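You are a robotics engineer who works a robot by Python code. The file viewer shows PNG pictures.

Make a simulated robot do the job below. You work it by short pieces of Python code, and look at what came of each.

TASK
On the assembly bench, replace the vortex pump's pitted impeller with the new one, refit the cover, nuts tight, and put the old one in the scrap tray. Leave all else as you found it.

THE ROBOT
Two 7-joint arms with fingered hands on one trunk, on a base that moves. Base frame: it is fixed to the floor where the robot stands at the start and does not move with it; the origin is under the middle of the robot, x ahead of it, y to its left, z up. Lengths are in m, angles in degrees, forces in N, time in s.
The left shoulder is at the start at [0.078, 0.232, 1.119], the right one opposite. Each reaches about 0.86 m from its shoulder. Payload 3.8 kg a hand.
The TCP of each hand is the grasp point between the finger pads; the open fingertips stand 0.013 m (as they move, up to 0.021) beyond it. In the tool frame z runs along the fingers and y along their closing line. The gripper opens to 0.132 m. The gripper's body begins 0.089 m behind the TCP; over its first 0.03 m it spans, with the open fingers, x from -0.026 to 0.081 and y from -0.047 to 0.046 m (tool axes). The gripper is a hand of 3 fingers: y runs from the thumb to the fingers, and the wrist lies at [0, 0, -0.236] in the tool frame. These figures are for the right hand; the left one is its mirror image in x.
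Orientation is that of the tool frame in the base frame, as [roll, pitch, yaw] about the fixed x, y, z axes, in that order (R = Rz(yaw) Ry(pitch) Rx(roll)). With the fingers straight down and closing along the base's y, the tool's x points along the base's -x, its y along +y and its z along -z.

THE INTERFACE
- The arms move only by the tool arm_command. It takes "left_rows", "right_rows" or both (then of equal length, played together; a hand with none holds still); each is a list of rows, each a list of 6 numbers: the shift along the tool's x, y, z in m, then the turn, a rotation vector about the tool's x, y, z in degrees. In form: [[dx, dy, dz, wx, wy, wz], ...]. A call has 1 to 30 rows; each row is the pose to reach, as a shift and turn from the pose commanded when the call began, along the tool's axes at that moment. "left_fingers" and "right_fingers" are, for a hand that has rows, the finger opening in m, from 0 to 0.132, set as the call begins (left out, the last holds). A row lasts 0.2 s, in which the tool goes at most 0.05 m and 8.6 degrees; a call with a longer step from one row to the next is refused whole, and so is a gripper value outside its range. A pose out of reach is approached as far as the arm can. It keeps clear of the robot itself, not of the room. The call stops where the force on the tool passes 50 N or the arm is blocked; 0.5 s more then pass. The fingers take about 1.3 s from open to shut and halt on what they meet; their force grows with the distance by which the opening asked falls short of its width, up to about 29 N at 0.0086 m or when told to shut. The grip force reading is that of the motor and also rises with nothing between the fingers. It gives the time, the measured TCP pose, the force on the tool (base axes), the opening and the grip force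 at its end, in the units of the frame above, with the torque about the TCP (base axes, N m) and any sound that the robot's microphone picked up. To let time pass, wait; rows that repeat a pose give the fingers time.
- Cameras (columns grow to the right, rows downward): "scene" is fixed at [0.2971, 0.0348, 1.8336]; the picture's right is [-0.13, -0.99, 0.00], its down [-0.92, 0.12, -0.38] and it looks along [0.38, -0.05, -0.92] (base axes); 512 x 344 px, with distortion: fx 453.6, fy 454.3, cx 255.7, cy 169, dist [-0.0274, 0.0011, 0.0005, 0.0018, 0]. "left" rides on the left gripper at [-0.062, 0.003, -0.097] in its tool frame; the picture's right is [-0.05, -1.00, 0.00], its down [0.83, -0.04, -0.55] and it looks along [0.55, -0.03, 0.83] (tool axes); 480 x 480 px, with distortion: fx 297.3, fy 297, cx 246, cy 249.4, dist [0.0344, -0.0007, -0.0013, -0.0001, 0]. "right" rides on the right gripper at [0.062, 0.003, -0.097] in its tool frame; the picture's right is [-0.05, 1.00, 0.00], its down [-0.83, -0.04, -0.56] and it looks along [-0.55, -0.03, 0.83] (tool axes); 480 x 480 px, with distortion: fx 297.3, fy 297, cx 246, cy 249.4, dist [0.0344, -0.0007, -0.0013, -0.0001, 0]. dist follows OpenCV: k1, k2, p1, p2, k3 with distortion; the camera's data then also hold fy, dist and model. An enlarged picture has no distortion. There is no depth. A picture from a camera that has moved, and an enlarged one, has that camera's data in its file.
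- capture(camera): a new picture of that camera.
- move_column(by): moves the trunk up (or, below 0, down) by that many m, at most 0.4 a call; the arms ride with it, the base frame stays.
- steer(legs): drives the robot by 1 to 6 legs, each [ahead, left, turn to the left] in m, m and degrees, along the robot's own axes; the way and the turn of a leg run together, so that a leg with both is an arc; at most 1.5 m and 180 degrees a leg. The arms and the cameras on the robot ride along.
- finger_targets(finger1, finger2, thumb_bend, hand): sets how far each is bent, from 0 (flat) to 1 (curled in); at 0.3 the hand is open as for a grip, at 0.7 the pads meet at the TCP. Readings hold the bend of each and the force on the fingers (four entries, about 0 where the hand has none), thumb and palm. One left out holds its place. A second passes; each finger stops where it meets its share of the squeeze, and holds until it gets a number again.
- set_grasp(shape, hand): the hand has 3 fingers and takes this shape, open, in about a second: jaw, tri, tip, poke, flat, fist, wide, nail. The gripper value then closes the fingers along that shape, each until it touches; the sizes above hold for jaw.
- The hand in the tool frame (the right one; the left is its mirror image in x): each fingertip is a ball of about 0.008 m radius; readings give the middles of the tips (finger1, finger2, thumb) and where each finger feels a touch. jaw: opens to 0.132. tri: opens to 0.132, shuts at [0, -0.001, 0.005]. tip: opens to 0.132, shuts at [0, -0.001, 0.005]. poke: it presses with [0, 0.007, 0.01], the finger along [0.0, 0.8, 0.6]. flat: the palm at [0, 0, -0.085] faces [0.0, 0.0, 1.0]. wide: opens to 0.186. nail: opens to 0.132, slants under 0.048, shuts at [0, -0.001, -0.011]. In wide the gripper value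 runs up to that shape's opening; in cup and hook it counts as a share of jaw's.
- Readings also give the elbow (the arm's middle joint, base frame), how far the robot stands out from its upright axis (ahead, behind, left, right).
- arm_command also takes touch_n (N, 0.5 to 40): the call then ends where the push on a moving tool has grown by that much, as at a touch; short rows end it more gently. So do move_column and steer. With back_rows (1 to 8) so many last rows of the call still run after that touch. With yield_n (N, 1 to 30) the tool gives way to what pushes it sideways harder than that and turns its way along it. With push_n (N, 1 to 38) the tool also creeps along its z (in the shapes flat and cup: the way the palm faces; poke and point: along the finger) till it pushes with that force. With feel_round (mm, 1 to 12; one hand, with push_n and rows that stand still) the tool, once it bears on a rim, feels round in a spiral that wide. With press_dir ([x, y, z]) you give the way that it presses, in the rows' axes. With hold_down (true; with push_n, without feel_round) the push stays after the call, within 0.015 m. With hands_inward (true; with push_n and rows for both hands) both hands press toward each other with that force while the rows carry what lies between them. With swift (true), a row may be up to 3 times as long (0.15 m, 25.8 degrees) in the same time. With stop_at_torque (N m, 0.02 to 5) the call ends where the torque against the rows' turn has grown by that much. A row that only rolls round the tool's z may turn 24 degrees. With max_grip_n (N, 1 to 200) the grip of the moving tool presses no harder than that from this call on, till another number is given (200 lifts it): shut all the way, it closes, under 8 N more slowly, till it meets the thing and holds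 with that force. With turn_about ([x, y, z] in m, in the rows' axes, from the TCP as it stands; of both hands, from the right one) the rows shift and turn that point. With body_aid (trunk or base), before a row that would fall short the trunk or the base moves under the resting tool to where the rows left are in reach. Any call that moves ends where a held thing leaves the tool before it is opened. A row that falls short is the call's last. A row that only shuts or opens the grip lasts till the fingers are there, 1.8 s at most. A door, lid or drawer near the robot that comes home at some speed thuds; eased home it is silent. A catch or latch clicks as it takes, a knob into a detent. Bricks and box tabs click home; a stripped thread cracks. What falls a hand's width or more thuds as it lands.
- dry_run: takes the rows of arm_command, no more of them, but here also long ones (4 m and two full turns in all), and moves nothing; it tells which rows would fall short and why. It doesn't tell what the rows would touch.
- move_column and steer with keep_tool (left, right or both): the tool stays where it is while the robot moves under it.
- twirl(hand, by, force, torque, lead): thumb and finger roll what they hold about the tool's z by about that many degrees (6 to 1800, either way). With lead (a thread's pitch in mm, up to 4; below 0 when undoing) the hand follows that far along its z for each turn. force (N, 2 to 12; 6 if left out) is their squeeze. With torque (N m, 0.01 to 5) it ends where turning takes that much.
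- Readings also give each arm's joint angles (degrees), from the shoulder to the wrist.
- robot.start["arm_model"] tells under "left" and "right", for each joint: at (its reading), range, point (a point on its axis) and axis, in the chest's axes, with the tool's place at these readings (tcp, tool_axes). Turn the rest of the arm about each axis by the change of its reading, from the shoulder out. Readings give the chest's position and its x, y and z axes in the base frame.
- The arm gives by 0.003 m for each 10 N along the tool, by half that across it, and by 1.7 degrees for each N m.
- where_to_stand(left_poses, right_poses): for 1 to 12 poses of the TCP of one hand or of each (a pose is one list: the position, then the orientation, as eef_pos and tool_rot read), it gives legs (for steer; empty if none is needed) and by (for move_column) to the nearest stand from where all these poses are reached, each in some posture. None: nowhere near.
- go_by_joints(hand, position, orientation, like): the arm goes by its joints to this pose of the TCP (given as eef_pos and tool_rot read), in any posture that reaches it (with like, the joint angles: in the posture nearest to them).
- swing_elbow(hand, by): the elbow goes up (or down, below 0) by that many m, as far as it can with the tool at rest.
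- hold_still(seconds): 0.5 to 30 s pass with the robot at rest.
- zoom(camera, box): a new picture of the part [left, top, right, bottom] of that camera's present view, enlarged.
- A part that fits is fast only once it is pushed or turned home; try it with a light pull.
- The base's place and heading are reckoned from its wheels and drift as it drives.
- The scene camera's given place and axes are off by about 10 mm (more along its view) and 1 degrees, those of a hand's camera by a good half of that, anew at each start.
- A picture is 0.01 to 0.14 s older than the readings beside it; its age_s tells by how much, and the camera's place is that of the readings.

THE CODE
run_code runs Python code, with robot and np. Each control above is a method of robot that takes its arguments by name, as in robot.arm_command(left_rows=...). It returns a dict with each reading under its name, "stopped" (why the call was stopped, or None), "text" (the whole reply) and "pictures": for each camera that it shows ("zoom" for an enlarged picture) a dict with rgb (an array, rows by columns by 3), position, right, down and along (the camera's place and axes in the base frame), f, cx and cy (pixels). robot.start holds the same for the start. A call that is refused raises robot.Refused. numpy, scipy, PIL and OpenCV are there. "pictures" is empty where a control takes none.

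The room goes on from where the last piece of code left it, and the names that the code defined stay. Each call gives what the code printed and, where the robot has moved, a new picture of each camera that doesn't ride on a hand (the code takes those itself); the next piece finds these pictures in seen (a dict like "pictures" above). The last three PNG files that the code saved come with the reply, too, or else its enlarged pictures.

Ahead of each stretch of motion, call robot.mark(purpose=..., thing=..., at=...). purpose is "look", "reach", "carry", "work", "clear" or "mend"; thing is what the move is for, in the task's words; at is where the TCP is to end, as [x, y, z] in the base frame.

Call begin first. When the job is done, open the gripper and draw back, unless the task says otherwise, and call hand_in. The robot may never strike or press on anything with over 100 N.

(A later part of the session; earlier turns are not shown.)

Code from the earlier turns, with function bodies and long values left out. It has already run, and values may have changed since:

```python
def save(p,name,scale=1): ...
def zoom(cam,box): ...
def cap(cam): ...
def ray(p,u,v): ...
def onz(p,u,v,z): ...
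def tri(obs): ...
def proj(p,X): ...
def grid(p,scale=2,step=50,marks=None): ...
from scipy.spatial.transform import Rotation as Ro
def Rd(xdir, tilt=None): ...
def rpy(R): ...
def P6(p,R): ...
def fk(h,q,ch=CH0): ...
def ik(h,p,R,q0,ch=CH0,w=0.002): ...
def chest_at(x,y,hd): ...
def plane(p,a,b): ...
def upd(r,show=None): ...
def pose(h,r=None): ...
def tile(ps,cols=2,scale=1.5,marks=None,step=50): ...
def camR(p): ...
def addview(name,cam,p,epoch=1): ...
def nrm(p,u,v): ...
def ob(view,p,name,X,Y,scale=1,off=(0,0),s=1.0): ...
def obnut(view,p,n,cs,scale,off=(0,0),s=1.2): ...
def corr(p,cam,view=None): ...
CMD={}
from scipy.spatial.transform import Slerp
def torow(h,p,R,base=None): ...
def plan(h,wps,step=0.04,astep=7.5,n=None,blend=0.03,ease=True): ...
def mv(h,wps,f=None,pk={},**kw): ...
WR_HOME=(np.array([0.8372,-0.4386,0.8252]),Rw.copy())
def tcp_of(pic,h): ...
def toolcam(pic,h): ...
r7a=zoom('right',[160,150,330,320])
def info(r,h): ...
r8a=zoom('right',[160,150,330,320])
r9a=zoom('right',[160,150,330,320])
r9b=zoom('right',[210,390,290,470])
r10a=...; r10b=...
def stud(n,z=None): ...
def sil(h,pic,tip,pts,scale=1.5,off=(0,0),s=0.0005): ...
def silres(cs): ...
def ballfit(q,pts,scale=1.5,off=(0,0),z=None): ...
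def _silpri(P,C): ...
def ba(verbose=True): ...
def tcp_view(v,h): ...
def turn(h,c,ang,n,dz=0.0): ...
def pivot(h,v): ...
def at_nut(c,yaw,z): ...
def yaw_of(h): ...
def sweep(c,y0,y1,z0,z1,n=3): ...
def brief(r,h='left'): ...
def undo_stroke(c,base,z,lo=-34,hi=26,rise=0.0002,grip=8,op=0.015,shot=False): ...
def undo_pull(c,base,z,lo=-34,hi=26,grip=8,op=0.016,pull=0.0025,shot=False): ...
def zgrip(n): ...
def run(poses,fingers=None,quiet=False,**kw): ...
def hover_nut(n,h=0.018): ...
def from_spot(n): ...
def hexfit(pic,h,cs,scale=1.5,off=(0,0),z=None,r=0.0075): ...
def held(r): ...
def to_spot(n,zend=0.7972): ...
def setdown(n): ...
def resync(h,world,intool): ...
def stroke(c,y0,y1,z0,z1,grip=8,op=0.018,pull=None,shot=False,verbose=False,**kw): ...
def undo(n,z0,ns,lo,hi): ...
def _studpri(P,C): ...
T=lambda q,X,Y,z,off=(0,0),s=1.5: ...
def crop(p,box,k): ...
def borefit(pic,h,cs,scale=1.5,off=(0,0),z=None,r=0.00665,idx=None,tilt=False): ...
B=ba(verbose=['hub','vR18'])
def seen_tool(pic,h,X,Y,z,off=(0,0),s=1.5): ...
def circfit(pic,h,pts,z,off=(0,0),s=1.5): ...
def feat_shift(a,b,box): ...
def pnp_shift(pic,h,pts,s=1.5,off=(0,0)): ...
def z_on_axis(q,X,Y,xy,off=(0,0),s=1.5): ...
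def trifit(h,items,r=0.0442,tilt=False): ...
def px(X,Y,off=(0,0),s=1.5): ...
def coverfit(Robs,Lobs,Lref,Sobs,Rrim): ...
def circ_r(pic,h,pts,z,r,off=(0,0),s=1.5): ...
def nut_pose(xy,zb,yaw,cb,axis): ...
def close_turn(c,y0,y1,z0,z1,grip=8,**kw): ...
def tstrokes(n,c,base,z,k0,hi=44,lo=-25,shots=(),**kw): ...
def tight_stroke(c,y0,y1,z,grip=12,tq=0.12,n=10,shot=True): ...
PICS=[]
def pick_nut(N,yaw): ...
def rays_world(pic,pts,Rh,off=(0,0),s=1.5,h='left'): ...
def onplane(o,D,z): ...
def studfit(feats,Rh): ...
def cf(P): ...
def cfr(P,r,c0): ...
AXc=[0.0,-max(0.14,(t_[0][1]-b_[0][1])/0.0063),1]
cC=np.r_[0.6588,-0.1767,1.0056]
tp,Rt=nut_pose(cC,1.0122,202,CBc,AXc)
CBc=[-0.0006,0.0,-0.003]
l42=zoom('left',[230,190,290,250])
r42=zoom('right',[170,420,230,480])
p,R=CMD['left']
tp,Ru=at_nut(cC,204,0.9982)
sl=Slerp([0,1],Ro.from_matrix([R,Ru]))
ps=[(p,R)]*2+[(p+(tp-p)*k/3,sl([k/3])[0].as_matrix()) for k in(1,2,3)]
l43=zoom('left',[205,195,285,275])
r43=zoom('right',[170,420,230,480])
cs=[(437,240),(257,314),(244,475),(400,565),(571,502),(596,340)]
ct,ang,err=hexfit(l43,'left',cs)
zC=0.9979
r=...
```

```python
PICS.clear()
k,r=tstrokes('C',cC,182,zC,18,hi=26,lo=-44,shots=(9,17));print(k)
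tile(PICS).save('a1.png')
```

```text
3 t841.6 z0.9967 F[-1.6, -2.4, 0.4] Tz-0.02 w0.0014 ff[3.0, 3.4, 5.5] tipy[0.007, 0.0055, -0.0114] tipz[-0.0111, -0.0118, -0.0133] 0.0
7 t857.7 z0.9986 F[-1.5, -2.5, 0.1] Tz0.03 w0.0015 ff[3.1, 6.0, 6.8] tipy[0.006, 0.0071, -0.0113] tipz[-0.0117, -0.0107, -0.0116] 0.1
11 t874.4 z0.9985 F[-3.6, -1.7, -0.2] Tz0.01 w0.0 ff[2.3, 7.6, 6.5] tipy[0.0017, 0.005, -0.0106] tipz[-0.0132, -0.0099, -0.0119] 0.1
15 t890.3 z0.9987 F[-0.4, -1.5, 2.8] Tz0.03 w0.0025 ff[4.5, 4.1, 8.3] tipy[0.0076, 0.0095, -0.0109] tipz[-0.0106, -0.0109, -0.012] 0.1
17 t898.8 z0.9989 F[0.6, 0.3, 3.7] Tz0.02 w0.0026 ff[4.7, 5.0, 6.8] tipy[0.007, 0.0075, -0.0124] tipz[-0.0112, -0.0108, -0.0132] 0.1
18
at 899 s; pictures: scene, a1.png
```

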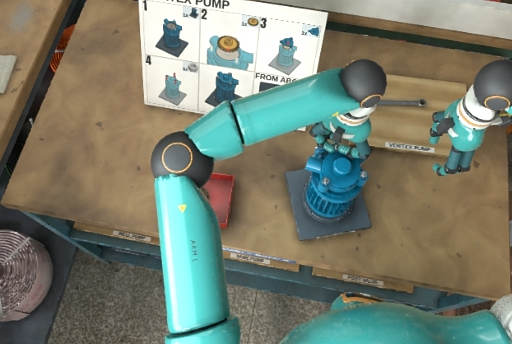

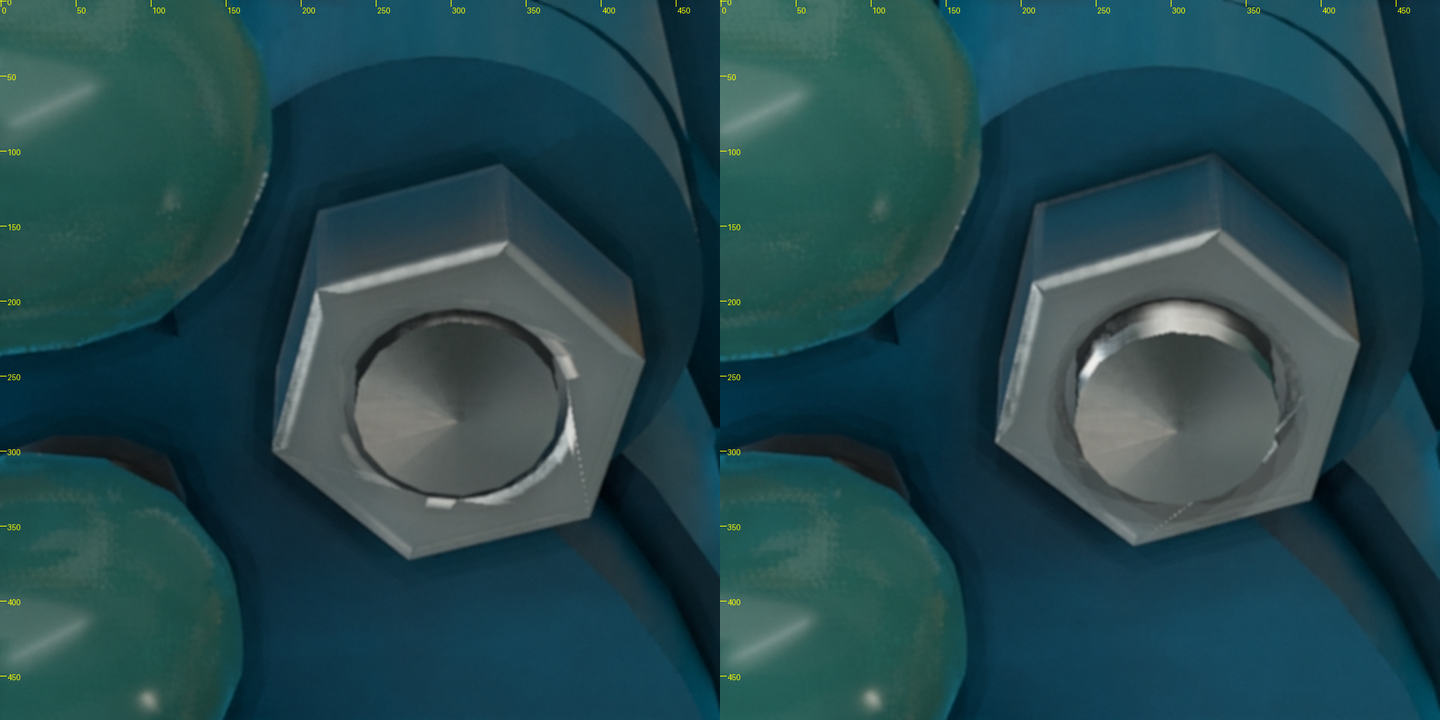

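```python
ct,ang,err=hexfit(PICS[1],'left',[(1219,229),(1036,281),(994,441),(1134,546),(1312,500),(1360,344)],off=(720,0));print(ct,ang,err)
ctf,_,_=hexfit(PICS[1],'left',[(1219,229),(1036,281),(994,441),(1134,546),(1312,500),(1360,344)],off=(720,0),z=-0.0082);print(ctf)
p_,R_=at_nut(cC,208,zC);seenw=p_+R_@ctf;d=np.r_[cC[:2]-seenw[:2],0];print(d)
CMD['left']=(CMD['left'][0]+0.6*d,CMD['left'][1])
PICS.clear()
r=tight_stroke(cC,200,139,zC,grip=12,tq=0.06,n=8)
tile(PICS).save('a1.png')
```

```text
[ 0.0004  0.0003 -0.0084] -170.6958783853761 1.8188417834194297
[ 0.0005  0.0003 -0.0082]
[0.    0.001 0.   ]
yaw 146.5 t904.3 z0.9972 F[0.6, 0.0, 0.8] Tz0.04 w0.0017 ff[10.0, 10.3, 10.8] tipy[0.0085, 0.0083, -0.0111] tipz[-0.0096, -0.0105, -0.0122] STOP stopped in row 10 (left hand): the torque grew by the amount asked; the commanded pose is now the measured one []
at 904 s; pictures: scene, a1.png
```

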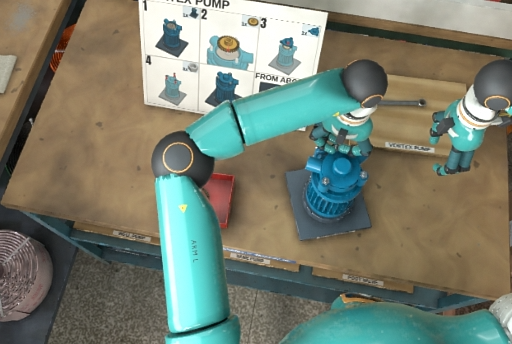

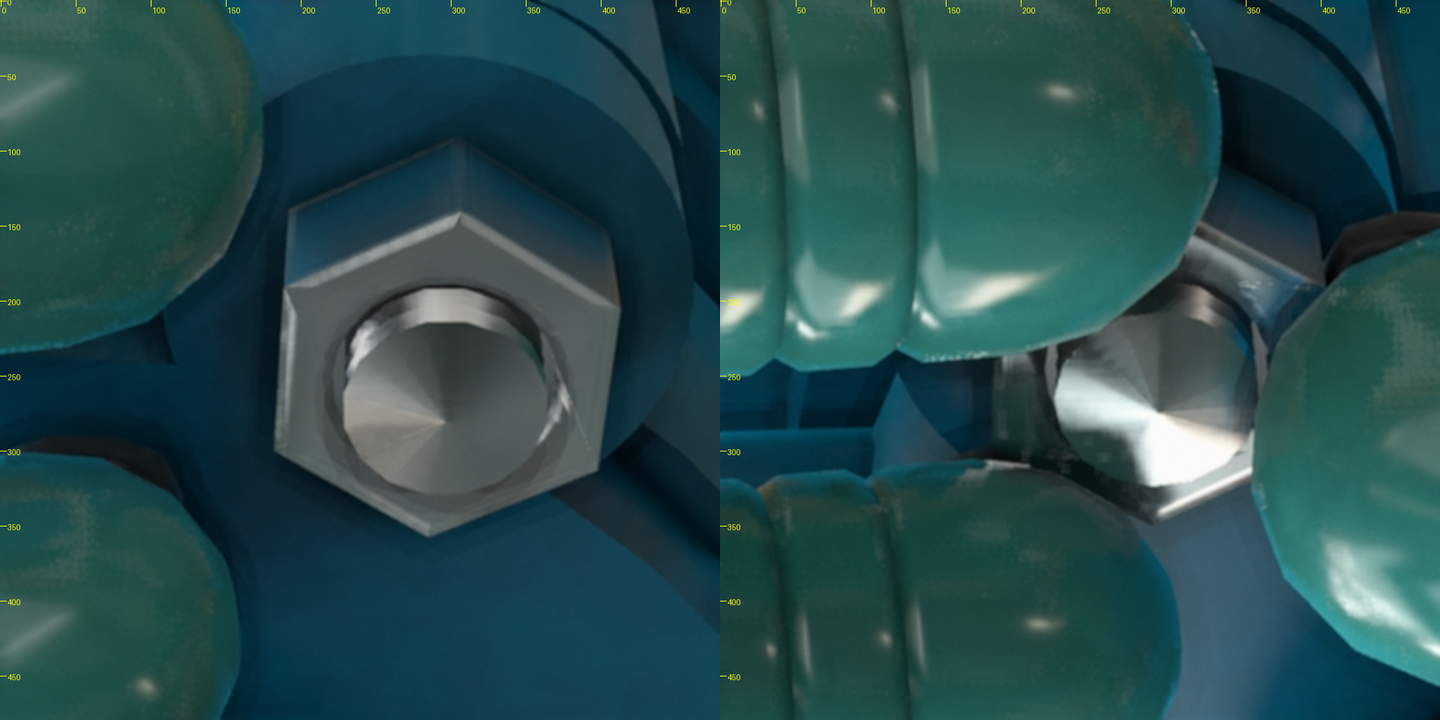

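```python
PICS.clear()
y=yaw_of('left')
r=run({'left':sweep(cC,y,138,zC,zC,3)+[at_nut(cC,138,zC)]*2},None,quiet=True,max_grip_n=20);print(r['left_tool_rot'],brief(r),r.get('left_mean force'))
PICS.append(zoom('left',[205,195,285,275]))
tile(PICS).save('a1.png')
```

```text
[179.8, 0.2, 138.2] t905.3 z0.9974 F[-2.3, -0.6, 2.7] Tz0.14 w0.0007 ff[12.1, 17.7, 19.8] tipy[0.0085, 0.0081, -0.0111] tipz[-0.0096, -0.0101, -0.0122] [-0.56, 0.67, 2.76]
at 905 s; pictures: scene, a1.png
```

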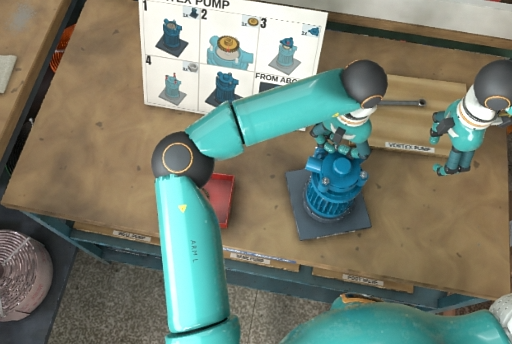

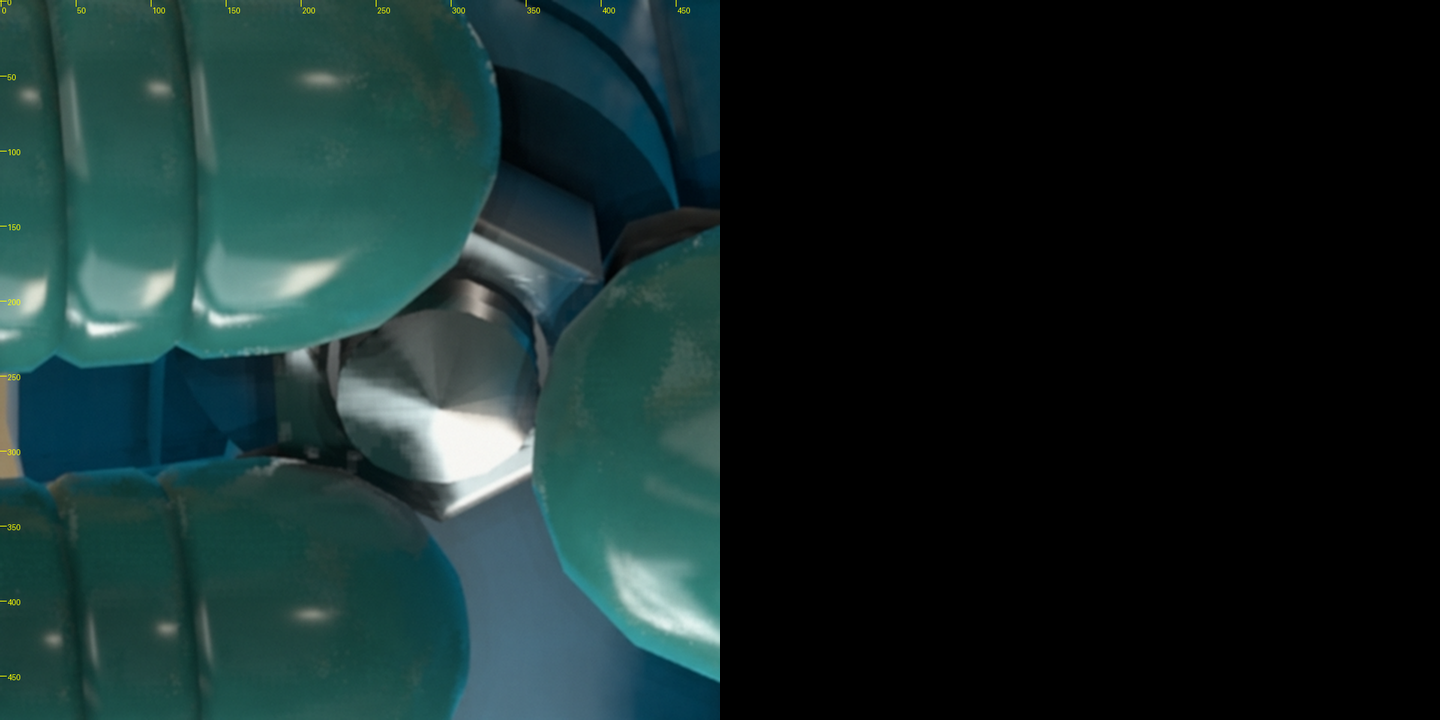

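```python
PICS.clear()
r=run({'left':sweep(cC,138,160,zC,zC,4)+[at_nut(cC,160,zC)]*2},None,quiet=True,max_grip_n=8);print(r['left_tool_rot'],brief(r),r.get('left_mean force'))
PICS.append(zoom('left',[205,195,285,275]))
tile(PICS).save('a1.png')
```

```text
[179.9, 0.2, 160.3] t906.6 z0.9989 F[0.5, -0.9, 2.2] Tz-0.08 w0.0009 ff[9.0, 7.6, 11.3] tipy[0.0062, 0.009, -0.0102] tipz[-0.0108, -0.0103, -0.011] [1.12, -0.07, 2.68]
at 907 s; pictures: scene, a1.png
```

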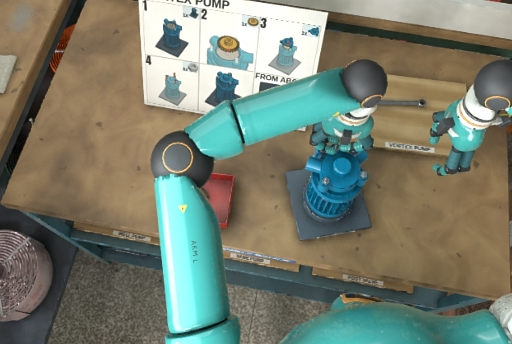

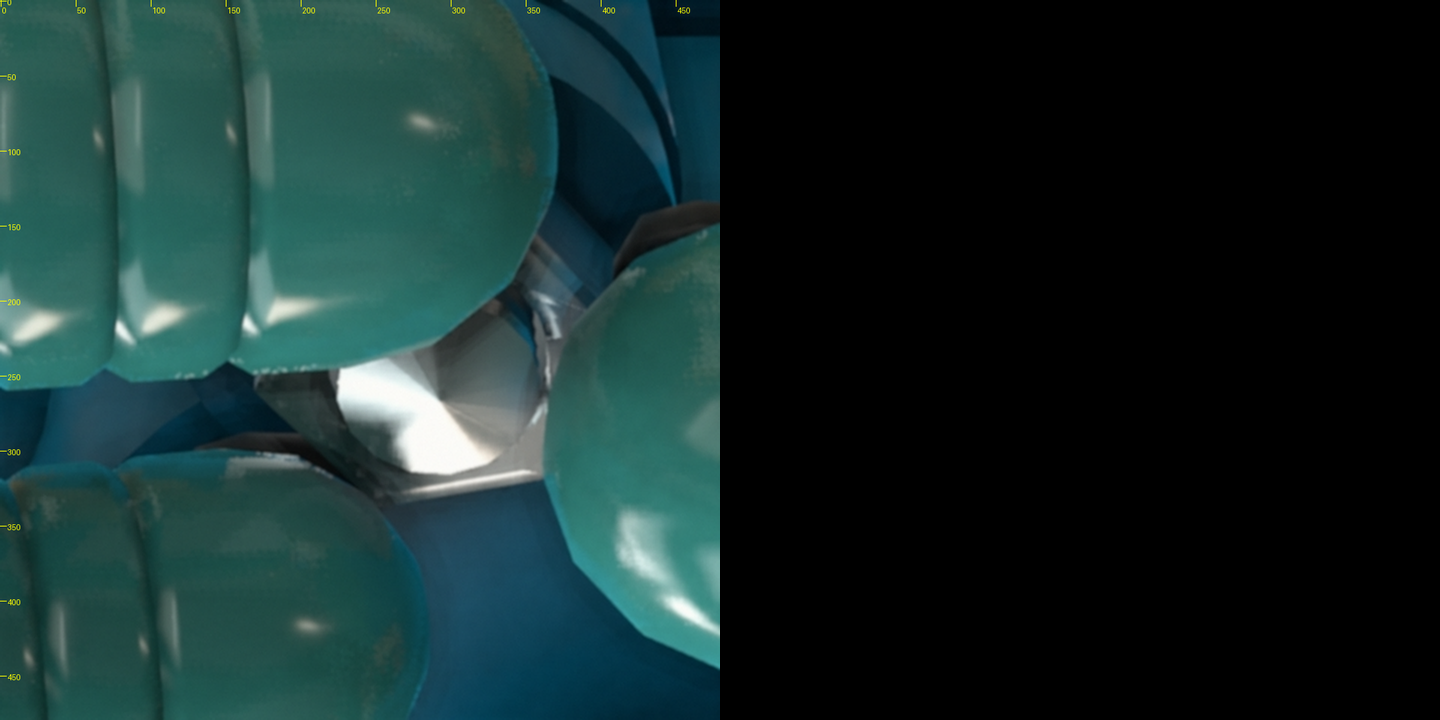

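```python
PICS.clear()
r=run({'left':[CMD['left']]*2+sweep(cC,160,203,zC,zC,3)},{'left':0.018},quiet=True,swift=True);print(brief(r))
PICS.append(zoom('left',[205,195,285,275]))
if not r['stopped']:
    r=run({'left':[CMD['left']]*2+sweep(cC,203,184,zC,zC,5)+[at_nut(cC,184,zC)]*2},{'left':0.0},quiet=True,max_grip_n=23)
    print(r['left_tool_rot'],brief(r),r.get('left_mean force'))
    PICS.append(zoom('left',[205,195,285,275]))
tile(PICS).save('a1.png')
tile([r7a,r8a,r9a,r9b,r10a,r10b],cols=3,scale=1.0).save('a2.png')
```

```text
t908.9 z0.9975 F[0.3, 0.3, 0.4] Tz-0.02 w0.018 ff[0.0, 0.1, 0.0] tipy[0.0168, 0.0167, -0.0176] tipz[-0.0108, -0.0112, -0.0123]
[179.9, 0.0, -175.7] t911.9 z0.9989 F[0.9, -1.2, 4.7] Tz0.15 w0.0001 ff[14.4, 17.9, 24.5] tipy[0.0105, 0.006, -0.0107] tipz[-0.0097, -0.011, -0.0122] [0.07, -1.21, 4.33]
at 912 s; pictures: scene, a1.png, a2.png
```

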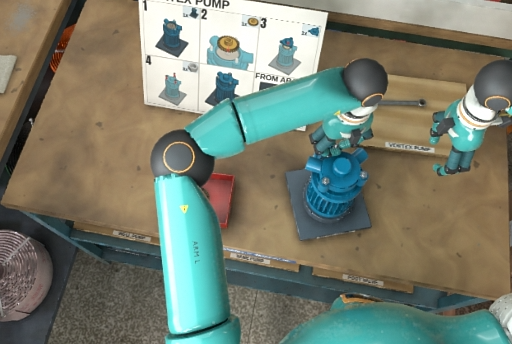

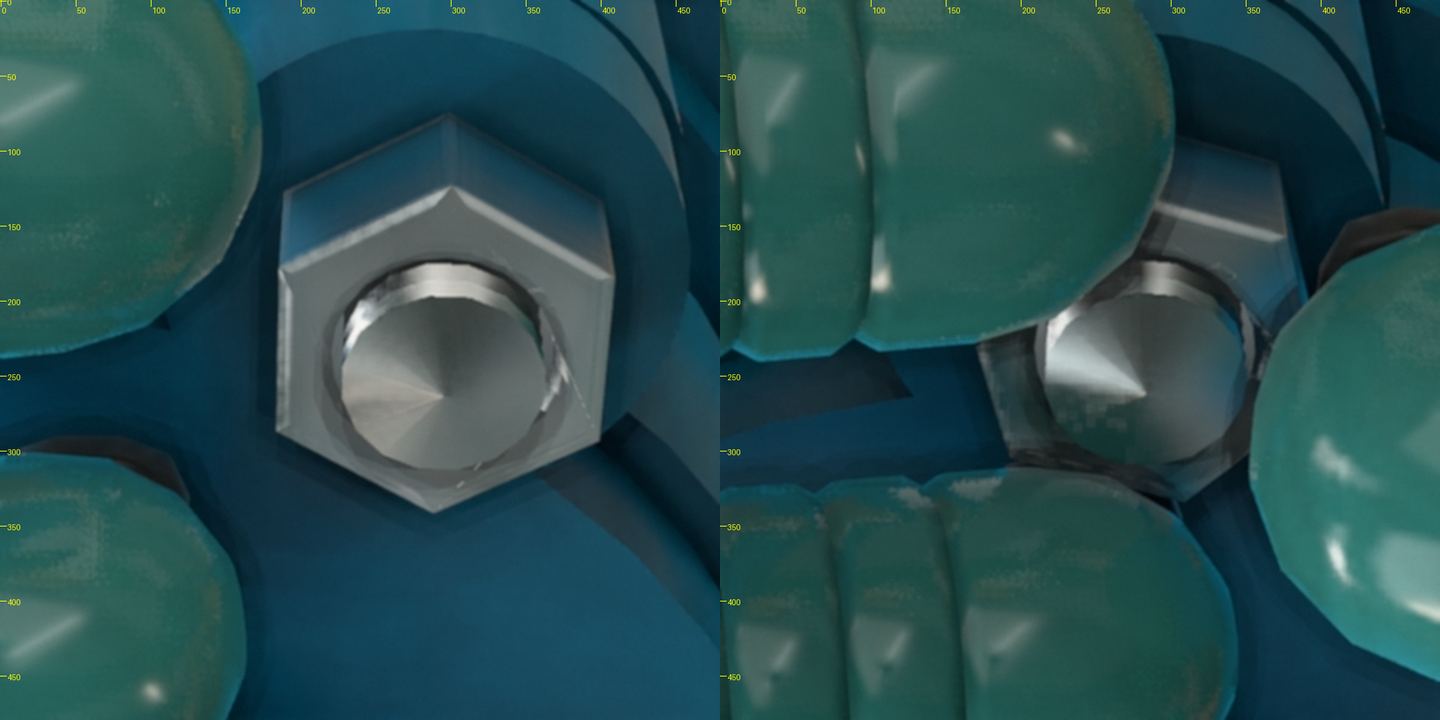

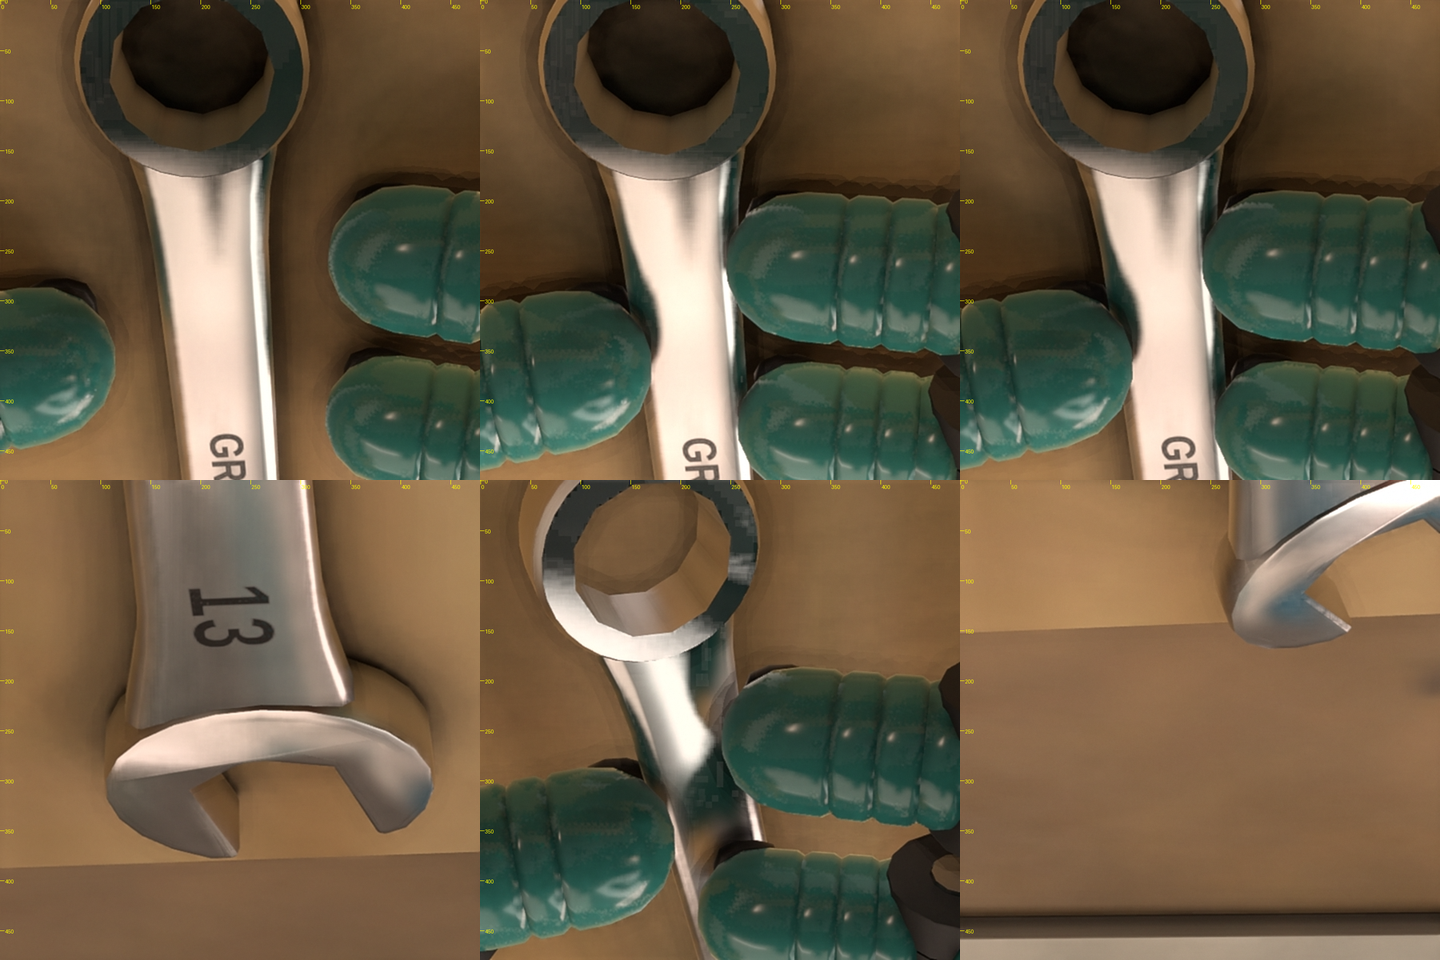

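```python
robot.mark(purpose='work',thing='cover nut',at=[float(cC[0]),float(cC[1]),1.012])
r=run({'left':[CMD['left']]*2+[at_nut(cC,186,1.003),at_nut(cC,192,1.018),at_nut(cC,196,1.032)]},{'left':0.018},quiet=True);print(brief(r))
if not r['stopped']:
    r=upd(robot.set_grasp(shape='jaw',hand='left'));print(brief(r))
    OFFJ=np.array([0,0.0025,0])
    def at_j(c,yaw,z): R=Rd(yaw);return (np.r_[c[:2],z]-R@OFFJ,R)
    r=run({'left':[at_j(cC,198,1.032),at_j(cC,200,1.031),at_j(cC,202,1.029),at_j(cC,202,1.026),at_j(cC,202,1.022),at_j(cC,202,1.018),at_j(cC,202,1.0150)]},{'left':0.022},quiet=True);print(brief(r));info(r,'left')
    l44=zoom('left',[205,165,295,255]);r44=zoom('right',[150,400,230,480])
    tile([l44,r44]).save('a1.png')
```

```text
t914.6 z1.0320 F[0.1, -1.2, -0.5] Tz-0.01 w0.0172 ff[0.1, 0.0, 0.1] tipy[0.0166, 0.0172, -0.0179] tipz[-0.0093, -0.0107, -0.0116]
t915.5 z1.0318 F[-1.2, 0.5, 1.0] Tz-0.02 w0.1306 ff[0.1, 0.0, 0.0] tipy[0.0719, 0.0717, -0.0741] tipz[0.006, 0.0056, 0.0056]
t917.4 z1.0158 F[0.2, 0.0, 0.4] Tz-0.03 w0.0285 ff[0.0, 0.1, 0.0] tipy[0.0202, 0.0202, -0.0257] tipz[0.0044, 0.006, 0.0036]
  tips [[-0.012, 0.0202, 0.0044], [0.0118, 0.0202, 0.006], [-0.0001, -0.0257, 0.0036]] ff [0.0, 0.1, 0.1, 0.0, 0.0, 0.0] touch None
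at 917 s; pictures: scene, a1.png
```

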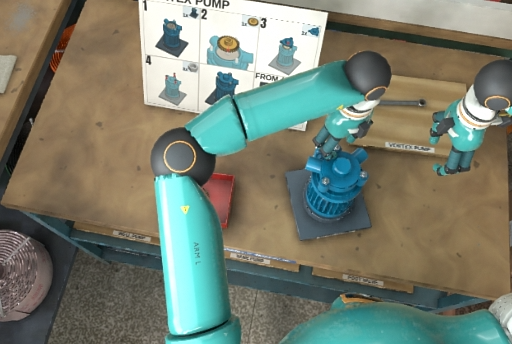

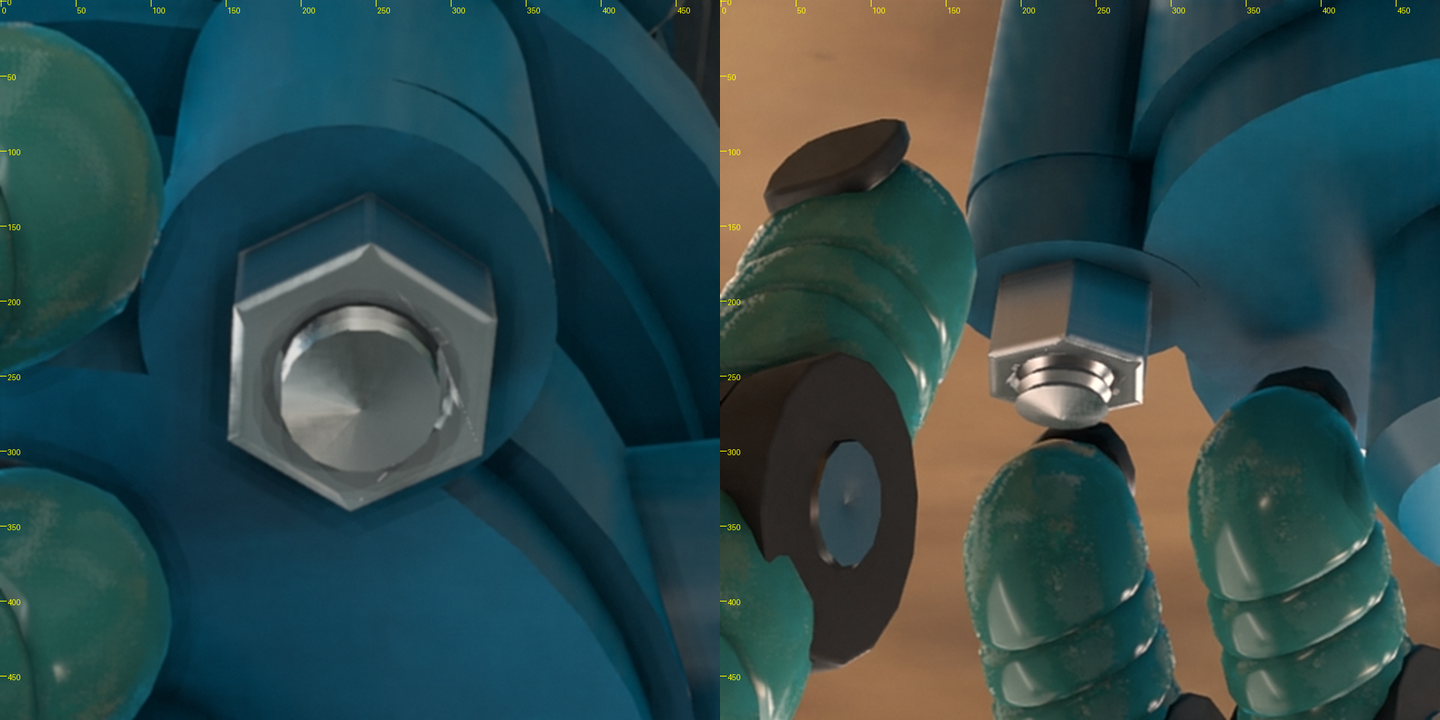

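```python
ct,ang,err=hexfit(l44,'left',[(370,243),(233,305),(227,439),(351,511),(483,455),(497,321)]);print(ct,ang,err)
resync('left',[cC[0],cC[1],1.0056],ct)
zJ=1.0122;PICS.clear()
r=run({'left':[at_j(cC,203,1.0135),at_j(cC,203,zJ)]},quiet=True);print(brief(r))
r=run({'left':[CMD['left']]*3},{'left':0.0},quiet=True,max_grip_n=20);print(brief(r),r.get('left_touch'),r.get('left_mean force'))
PICS.append(zoom('left',[205,165,295,255]))
y=203
for i in range(3):
    if r['stopped']: break
    r=run({'left':sweep_j(cC,y,y-9,zJ) if False else [at_j(cC,y-4.5,zJ)]+[at_j(cC,y-9,zJ)]*3},quiet=True);y-=9
    print(r['left_tool_rot'],brief(r),r.get('left_mean force'),r.get('left_touch'))
    PICS.append(zoom('left',[205,165,295,255]))
    if r['left_finger forces'][4]<5 or abs(r['left_ft_torque'][2])>0.45: break
tile(PICS).save('a1.png')
```

```text
[-0.0009  0.0023  0.009 ] -179.423767386018 0.8320484040626184
resync by [-0.0009 -0.0001 -0.0004]
t918.2 z1.0135 F[-0.2, 0.4, 1.3] Tz-0.02 w0.0227 ff[0.0, 0.5, 0.0] tipy[0.0188, 0.0187, -0.0207] tipz[0.0043, 0.004, 0.0043]
t919.9 z1.0138 F[-1.5, -1.5, 4.2] Tz-0.05 w0.0 ff[4.9, 6.3, 11.7] tipy[0.0044, 0.0049, -0.002] tipz[0.0049, 0.0044, 0.0036] [[-0.007, 0.0032, 0.0135], [0.0079, 0.0043, 0.0145], [-0.0021, -0.0033, 0.011]] [-0.12, -0.17, 3.14]
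[-179.8, -0.2, -165.7] t920.9 z1.0120 F[1.1, -8.2, 1.0] Tz0.01 w0.0 ff[0.0, 0.1, 17.7] tipy[-0.003, -0.0041, 0.0001] tipz[0.0013, 0.0014, 0.0012] [1.16, -7.03, 0.45] [None, None, [0.0016, -0.0004, 0.0071]]
[-179.9, 0.2, -174.6] t922.0 z1.0121 F[2.4, -10.2, 1.5] Tz0.01 w0.0 ff[0.1, 0.1, 19.7] tipy[-0.003, -0.0041, 0.0001] tipz[0.0013, 0.0014, 0.0012] [1.84, -8.96, 0.91] [None, None, [0.002, 0.0001, 0.0075]]
[-179.8, 0.2, 176.0] t923.1 z1.0139 F[2.8, -9.4, 1.5] Tz0.01 w0.0 ff[0.0, 0.0, 18.3] tipy[-0.0031, -0.0041, 0.0001] tipz[0.0008, 0.0014, 0.0012] [2.73, -9.48, 0.77] [None, None, [0.0013, -0.0004, 0.0067]]
at 923 s; pictures: scene, a1.png
```

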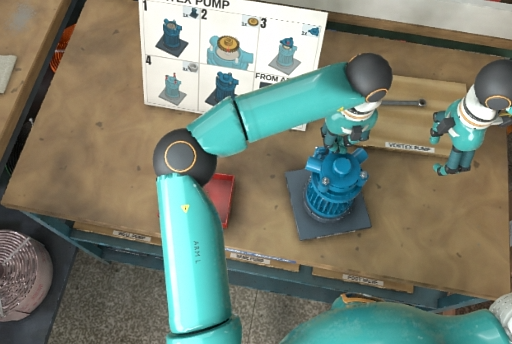

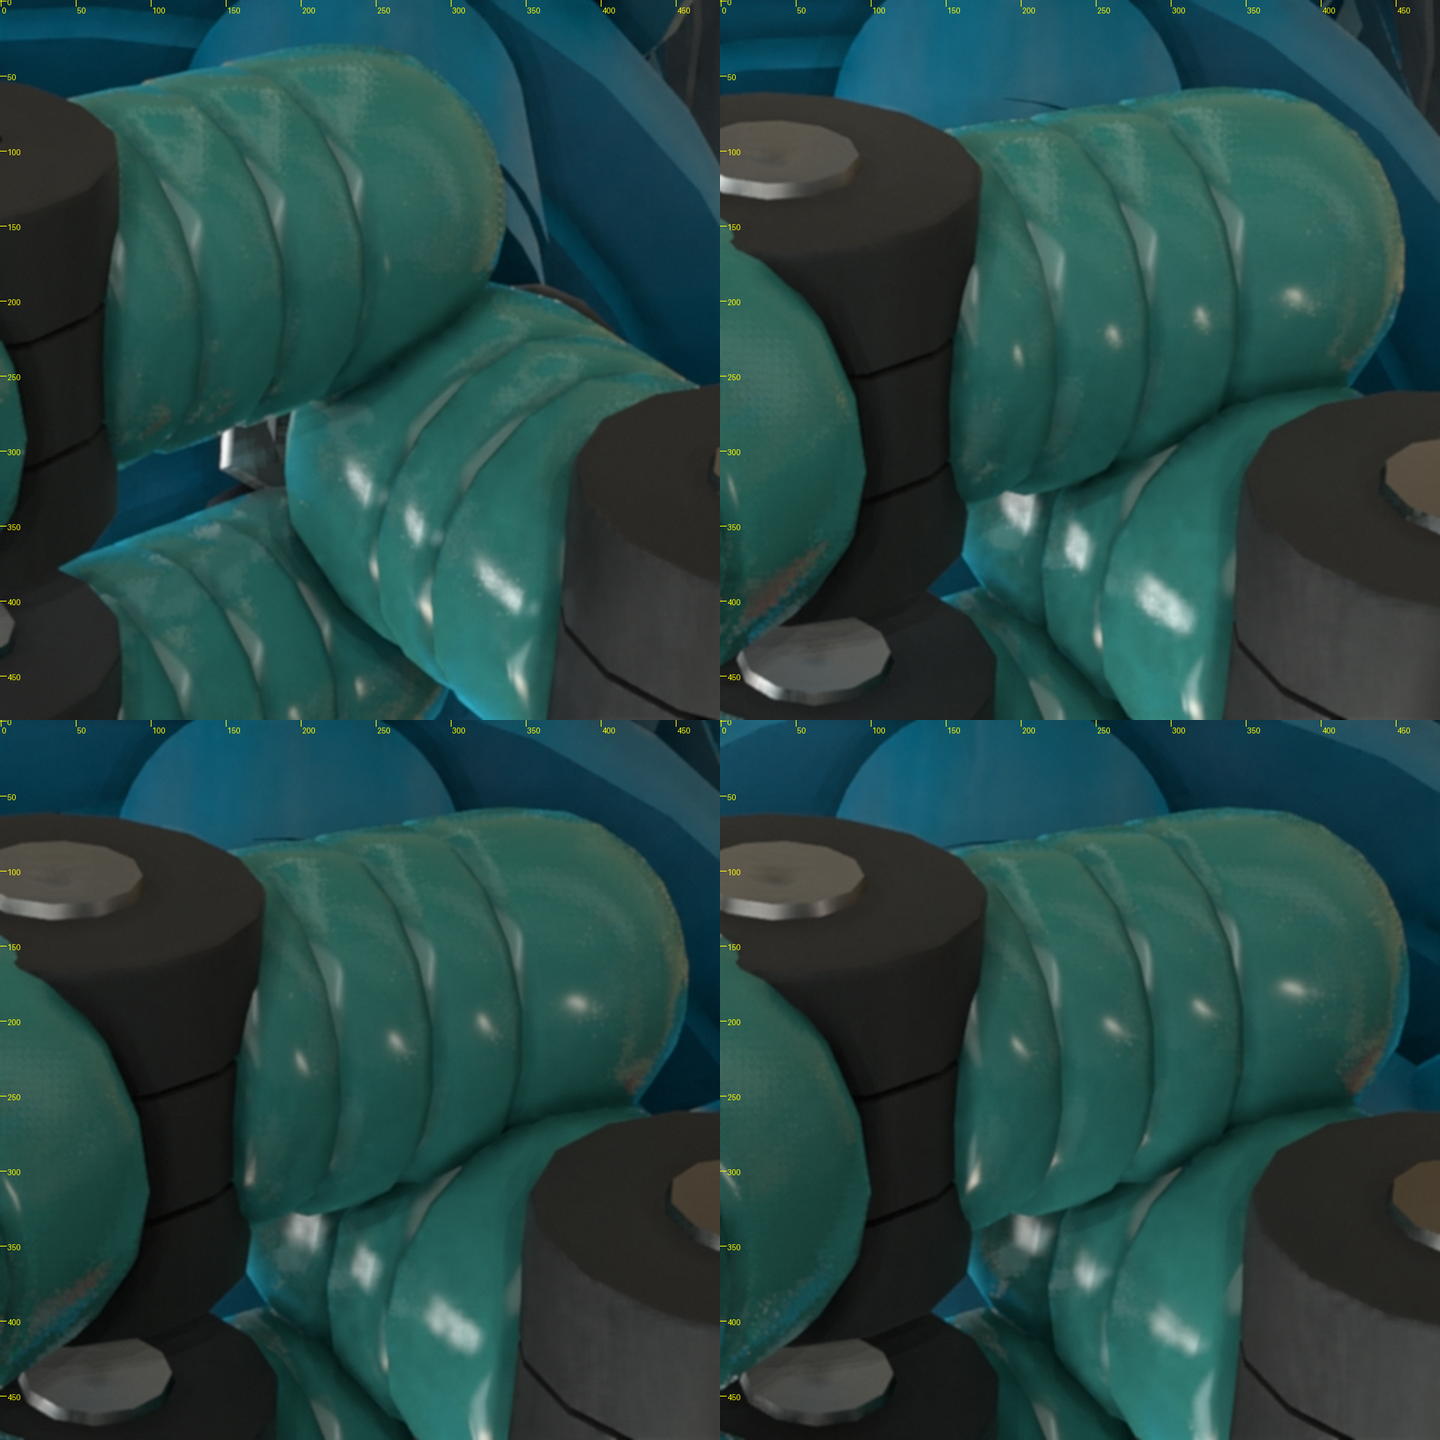

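```python
robot.mark(purpose='clear',thing='cover nut',at=[float(cC[0]),float(cC[1]),1.03])
r=run({'left':[CMD['left']]*3+[at_j(cC,178,1.018),at_j(cC,180,1.03)]},{'left':0.03},quiet=True);print(brief(r))
l45=zoom('left',[195,135,295,235]);r45=zoom('right',[170,340,310,480]);yC1=yaw_of('left')
tile([l45,r45]).save('a1.png')
print(WR_HOME, B['x'].keys(), B['x'].get('wrench'))
```

```text
t927.0 z1.0320 F[0.0, 0.3, -0.1] Tz-0.01 w0.03 ff[0.0, 0.0, 0.0] tipy[0.0232, 0.0234, -0.0238] tipz[0.0047, 0.0055, 0.0049]
(array([ 0.8372, -0.4386,  0.8252]), array([[-0.309 , -0.9511,  0.    ],
       [-0.9511,  0.309 ,  0.    ],
       [ 0.    ,  0.    , -1.    ]])) dict_keys(['cscene', 'cleft', 'cright', 'drift', 'vR0', 'vL1', 'vR1', 'vR2', 'vR3', 'vR4', 'vL2', 'vR12', 'vL12', 'vL9', 'vL10', 'vL15', 'vL14', 'vR18', 'pump', 'b_fl', 'b_fr', 'b_l1', 'b_l2', 'b_l3', 'b_l4', 'b_nl', 'b_nr', 'boss', 'hub', 'ohub', 'p_fl', 'p_fr', 'p_nl', 'ring', 'sA', 'sB', 'sC', 't_1', 't_2', 't_3', 't_4', 't_5', 'w_c1', 'w_c2', 'w_t1', 'w_t2']) None
at 927 s; pictures: scene, a1.png
```

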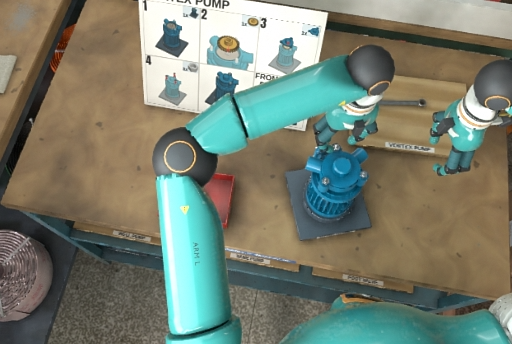

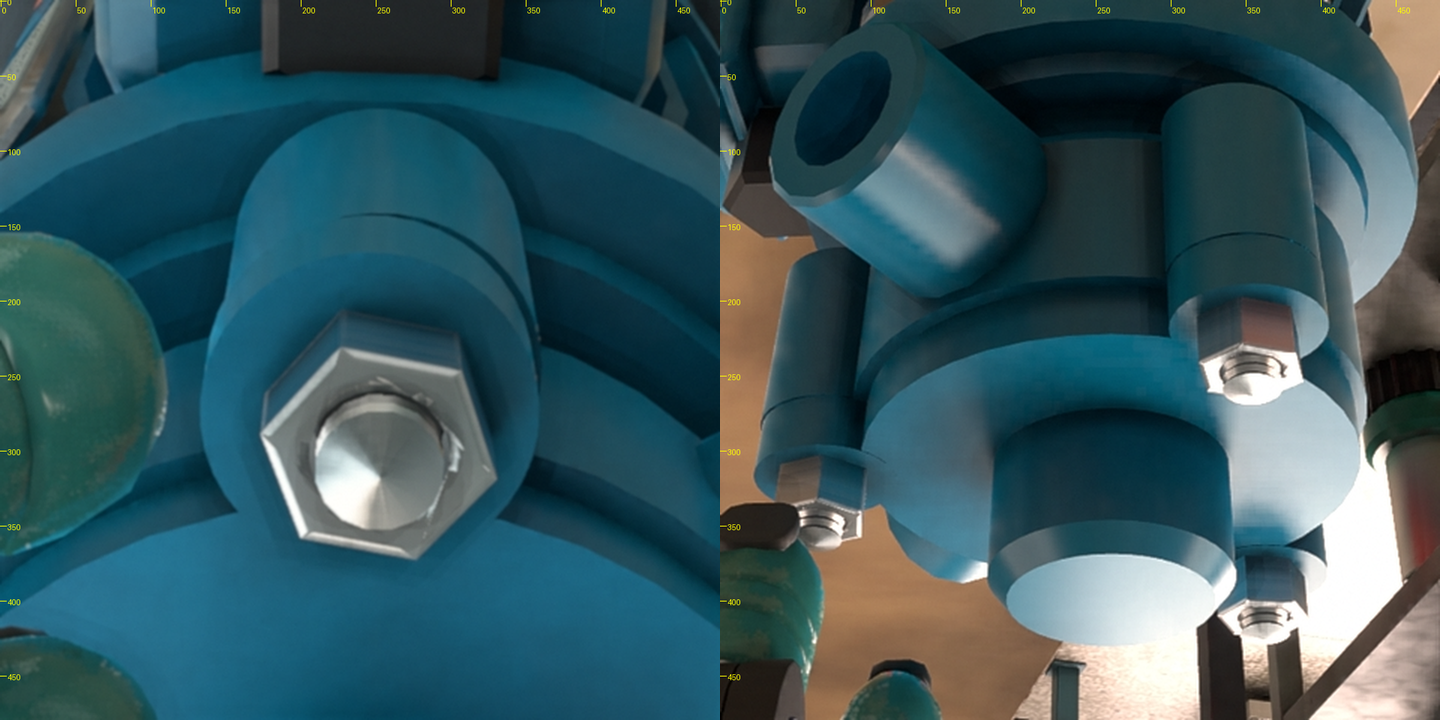

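```python
ct,ang,err=hexfit(l45,'left',[(338,347),(260,436),(298,538),(416,560),(497,478),(463,368)]);yN=yC1%360-((ang+30)%60-30);print(ct,ang,err,'nut yaw',yN)
robot.mark(purpose='work',thing='cover nut',at=[float(cC[0]),float(cC[1]),0.998])
r=upd(robot.set_grasp(shape='nail',hand='left'));print(brief(r))
def at_o(c,yaw,z,ox=-0.0018):
    R=Rd(yaw);return (np.r_[c[:2],z]-R@np.array([ox,0.0012,0]),R)
y0=yN-1
r=run({'left':[at_o(cC,y,z) for y,z in((184,1.030),(190,1.027),(196,1.022),(y0,1.016),(y0,1.010),(y0,1.004),(y0,1.000),(y0,0.9982))]},{'left':0.018},quiet=True);print(brief(r))
l46=zoom('left',[205,185,285,265]);r46=zoom('right',[170,420,230,480])
tile([l46,r46]).save('a1.png')
```

```text
[-0.0002  0.0032  0.024 ] 158.3096188912352 1.3418288444276527 nut yaw 201.6903811087648
t927.9 z1.0317 F[0.2, -0.1, -0.4] Tz0.0 w0.1312 ff[0.0, 0.0, 0.0] tipy[0.072, 0.0731, -0.0736] tipz[0.0051, 0.0062, 0.0047]
t930.0 z0.9982 F[0.1, 0.6, 0.2] Tz0.0 w0.0231 ff[0.0, 0.0, 0.1] tipy[0.0166, 0.0171, -0.0228] tipz[-0.0108, -0.0113, -0.0118]
at 930 s; pictures: scene, a1.png
```

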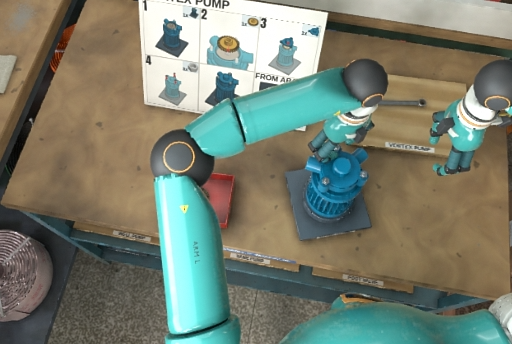

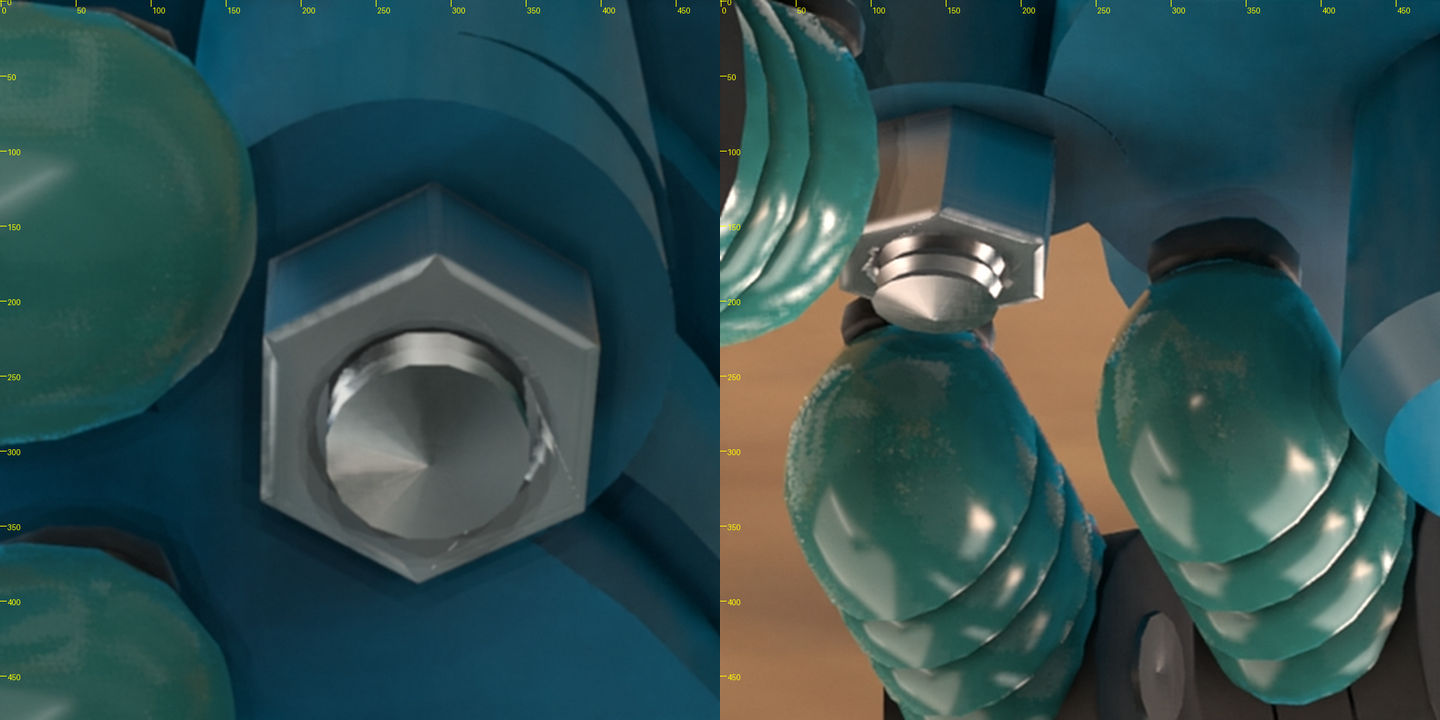

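```python
ct,ang,err=hexfit(l46,'left',[(436,254),(265,338),(260,501),(418,584),(586,512),(601,347)]);print(ct,ang,err)
PICS.clear();y=y0;z=0.9974
r=run({'left':[CMD['left']]*2+[at_o(cC,y-3,0.9978),at_o(cC,y-7,z)]+[at_o(cC,y-7,z)]*2},{'left':0.0},quiet=True,max_grip_n=29);y-=7
print(r['left_tool_rot'],brief(r),r.get('left_mean force'),r.get('left_touch'));PICS.append(zoom('left',[205,185,285,265]))
for i in range(2):
    if r['stopped'] or min(r['left_fingertips'][0][1],0.01)<0.002: break
    r=run({'left':[at_o(cC,y-4,z)]+[at_o(cC,y-8,z)]*3},quiet=True);y-=8
    print(r['left_tool_rot'],brief(r),r.get('left_mean force'),r.get('left_touch'));PICS.append(zoom('left',[205,185,285,265]))
tile(PICS).save('a1.png')
```

```text
[-0.0016  0.0015 -0.0074] 179.05726301966703 1.1704453438787255
[-179.8, 0.0, -160.3] t932.2 z0.9991 F[5.2, -6.9, 0.2] Tz0.01 w0.0 ff[0.1, 0.0, 0.0] tipy[-0.0011, -0.0024, -0.0066] tipz[-0.0144, -0.0138, -0.0137] STOP stopped in row 4 (left hand): the held thing left the tool; the commanded pose is now the measured one None None
at 932 s; pictures: scene, a1.png
```

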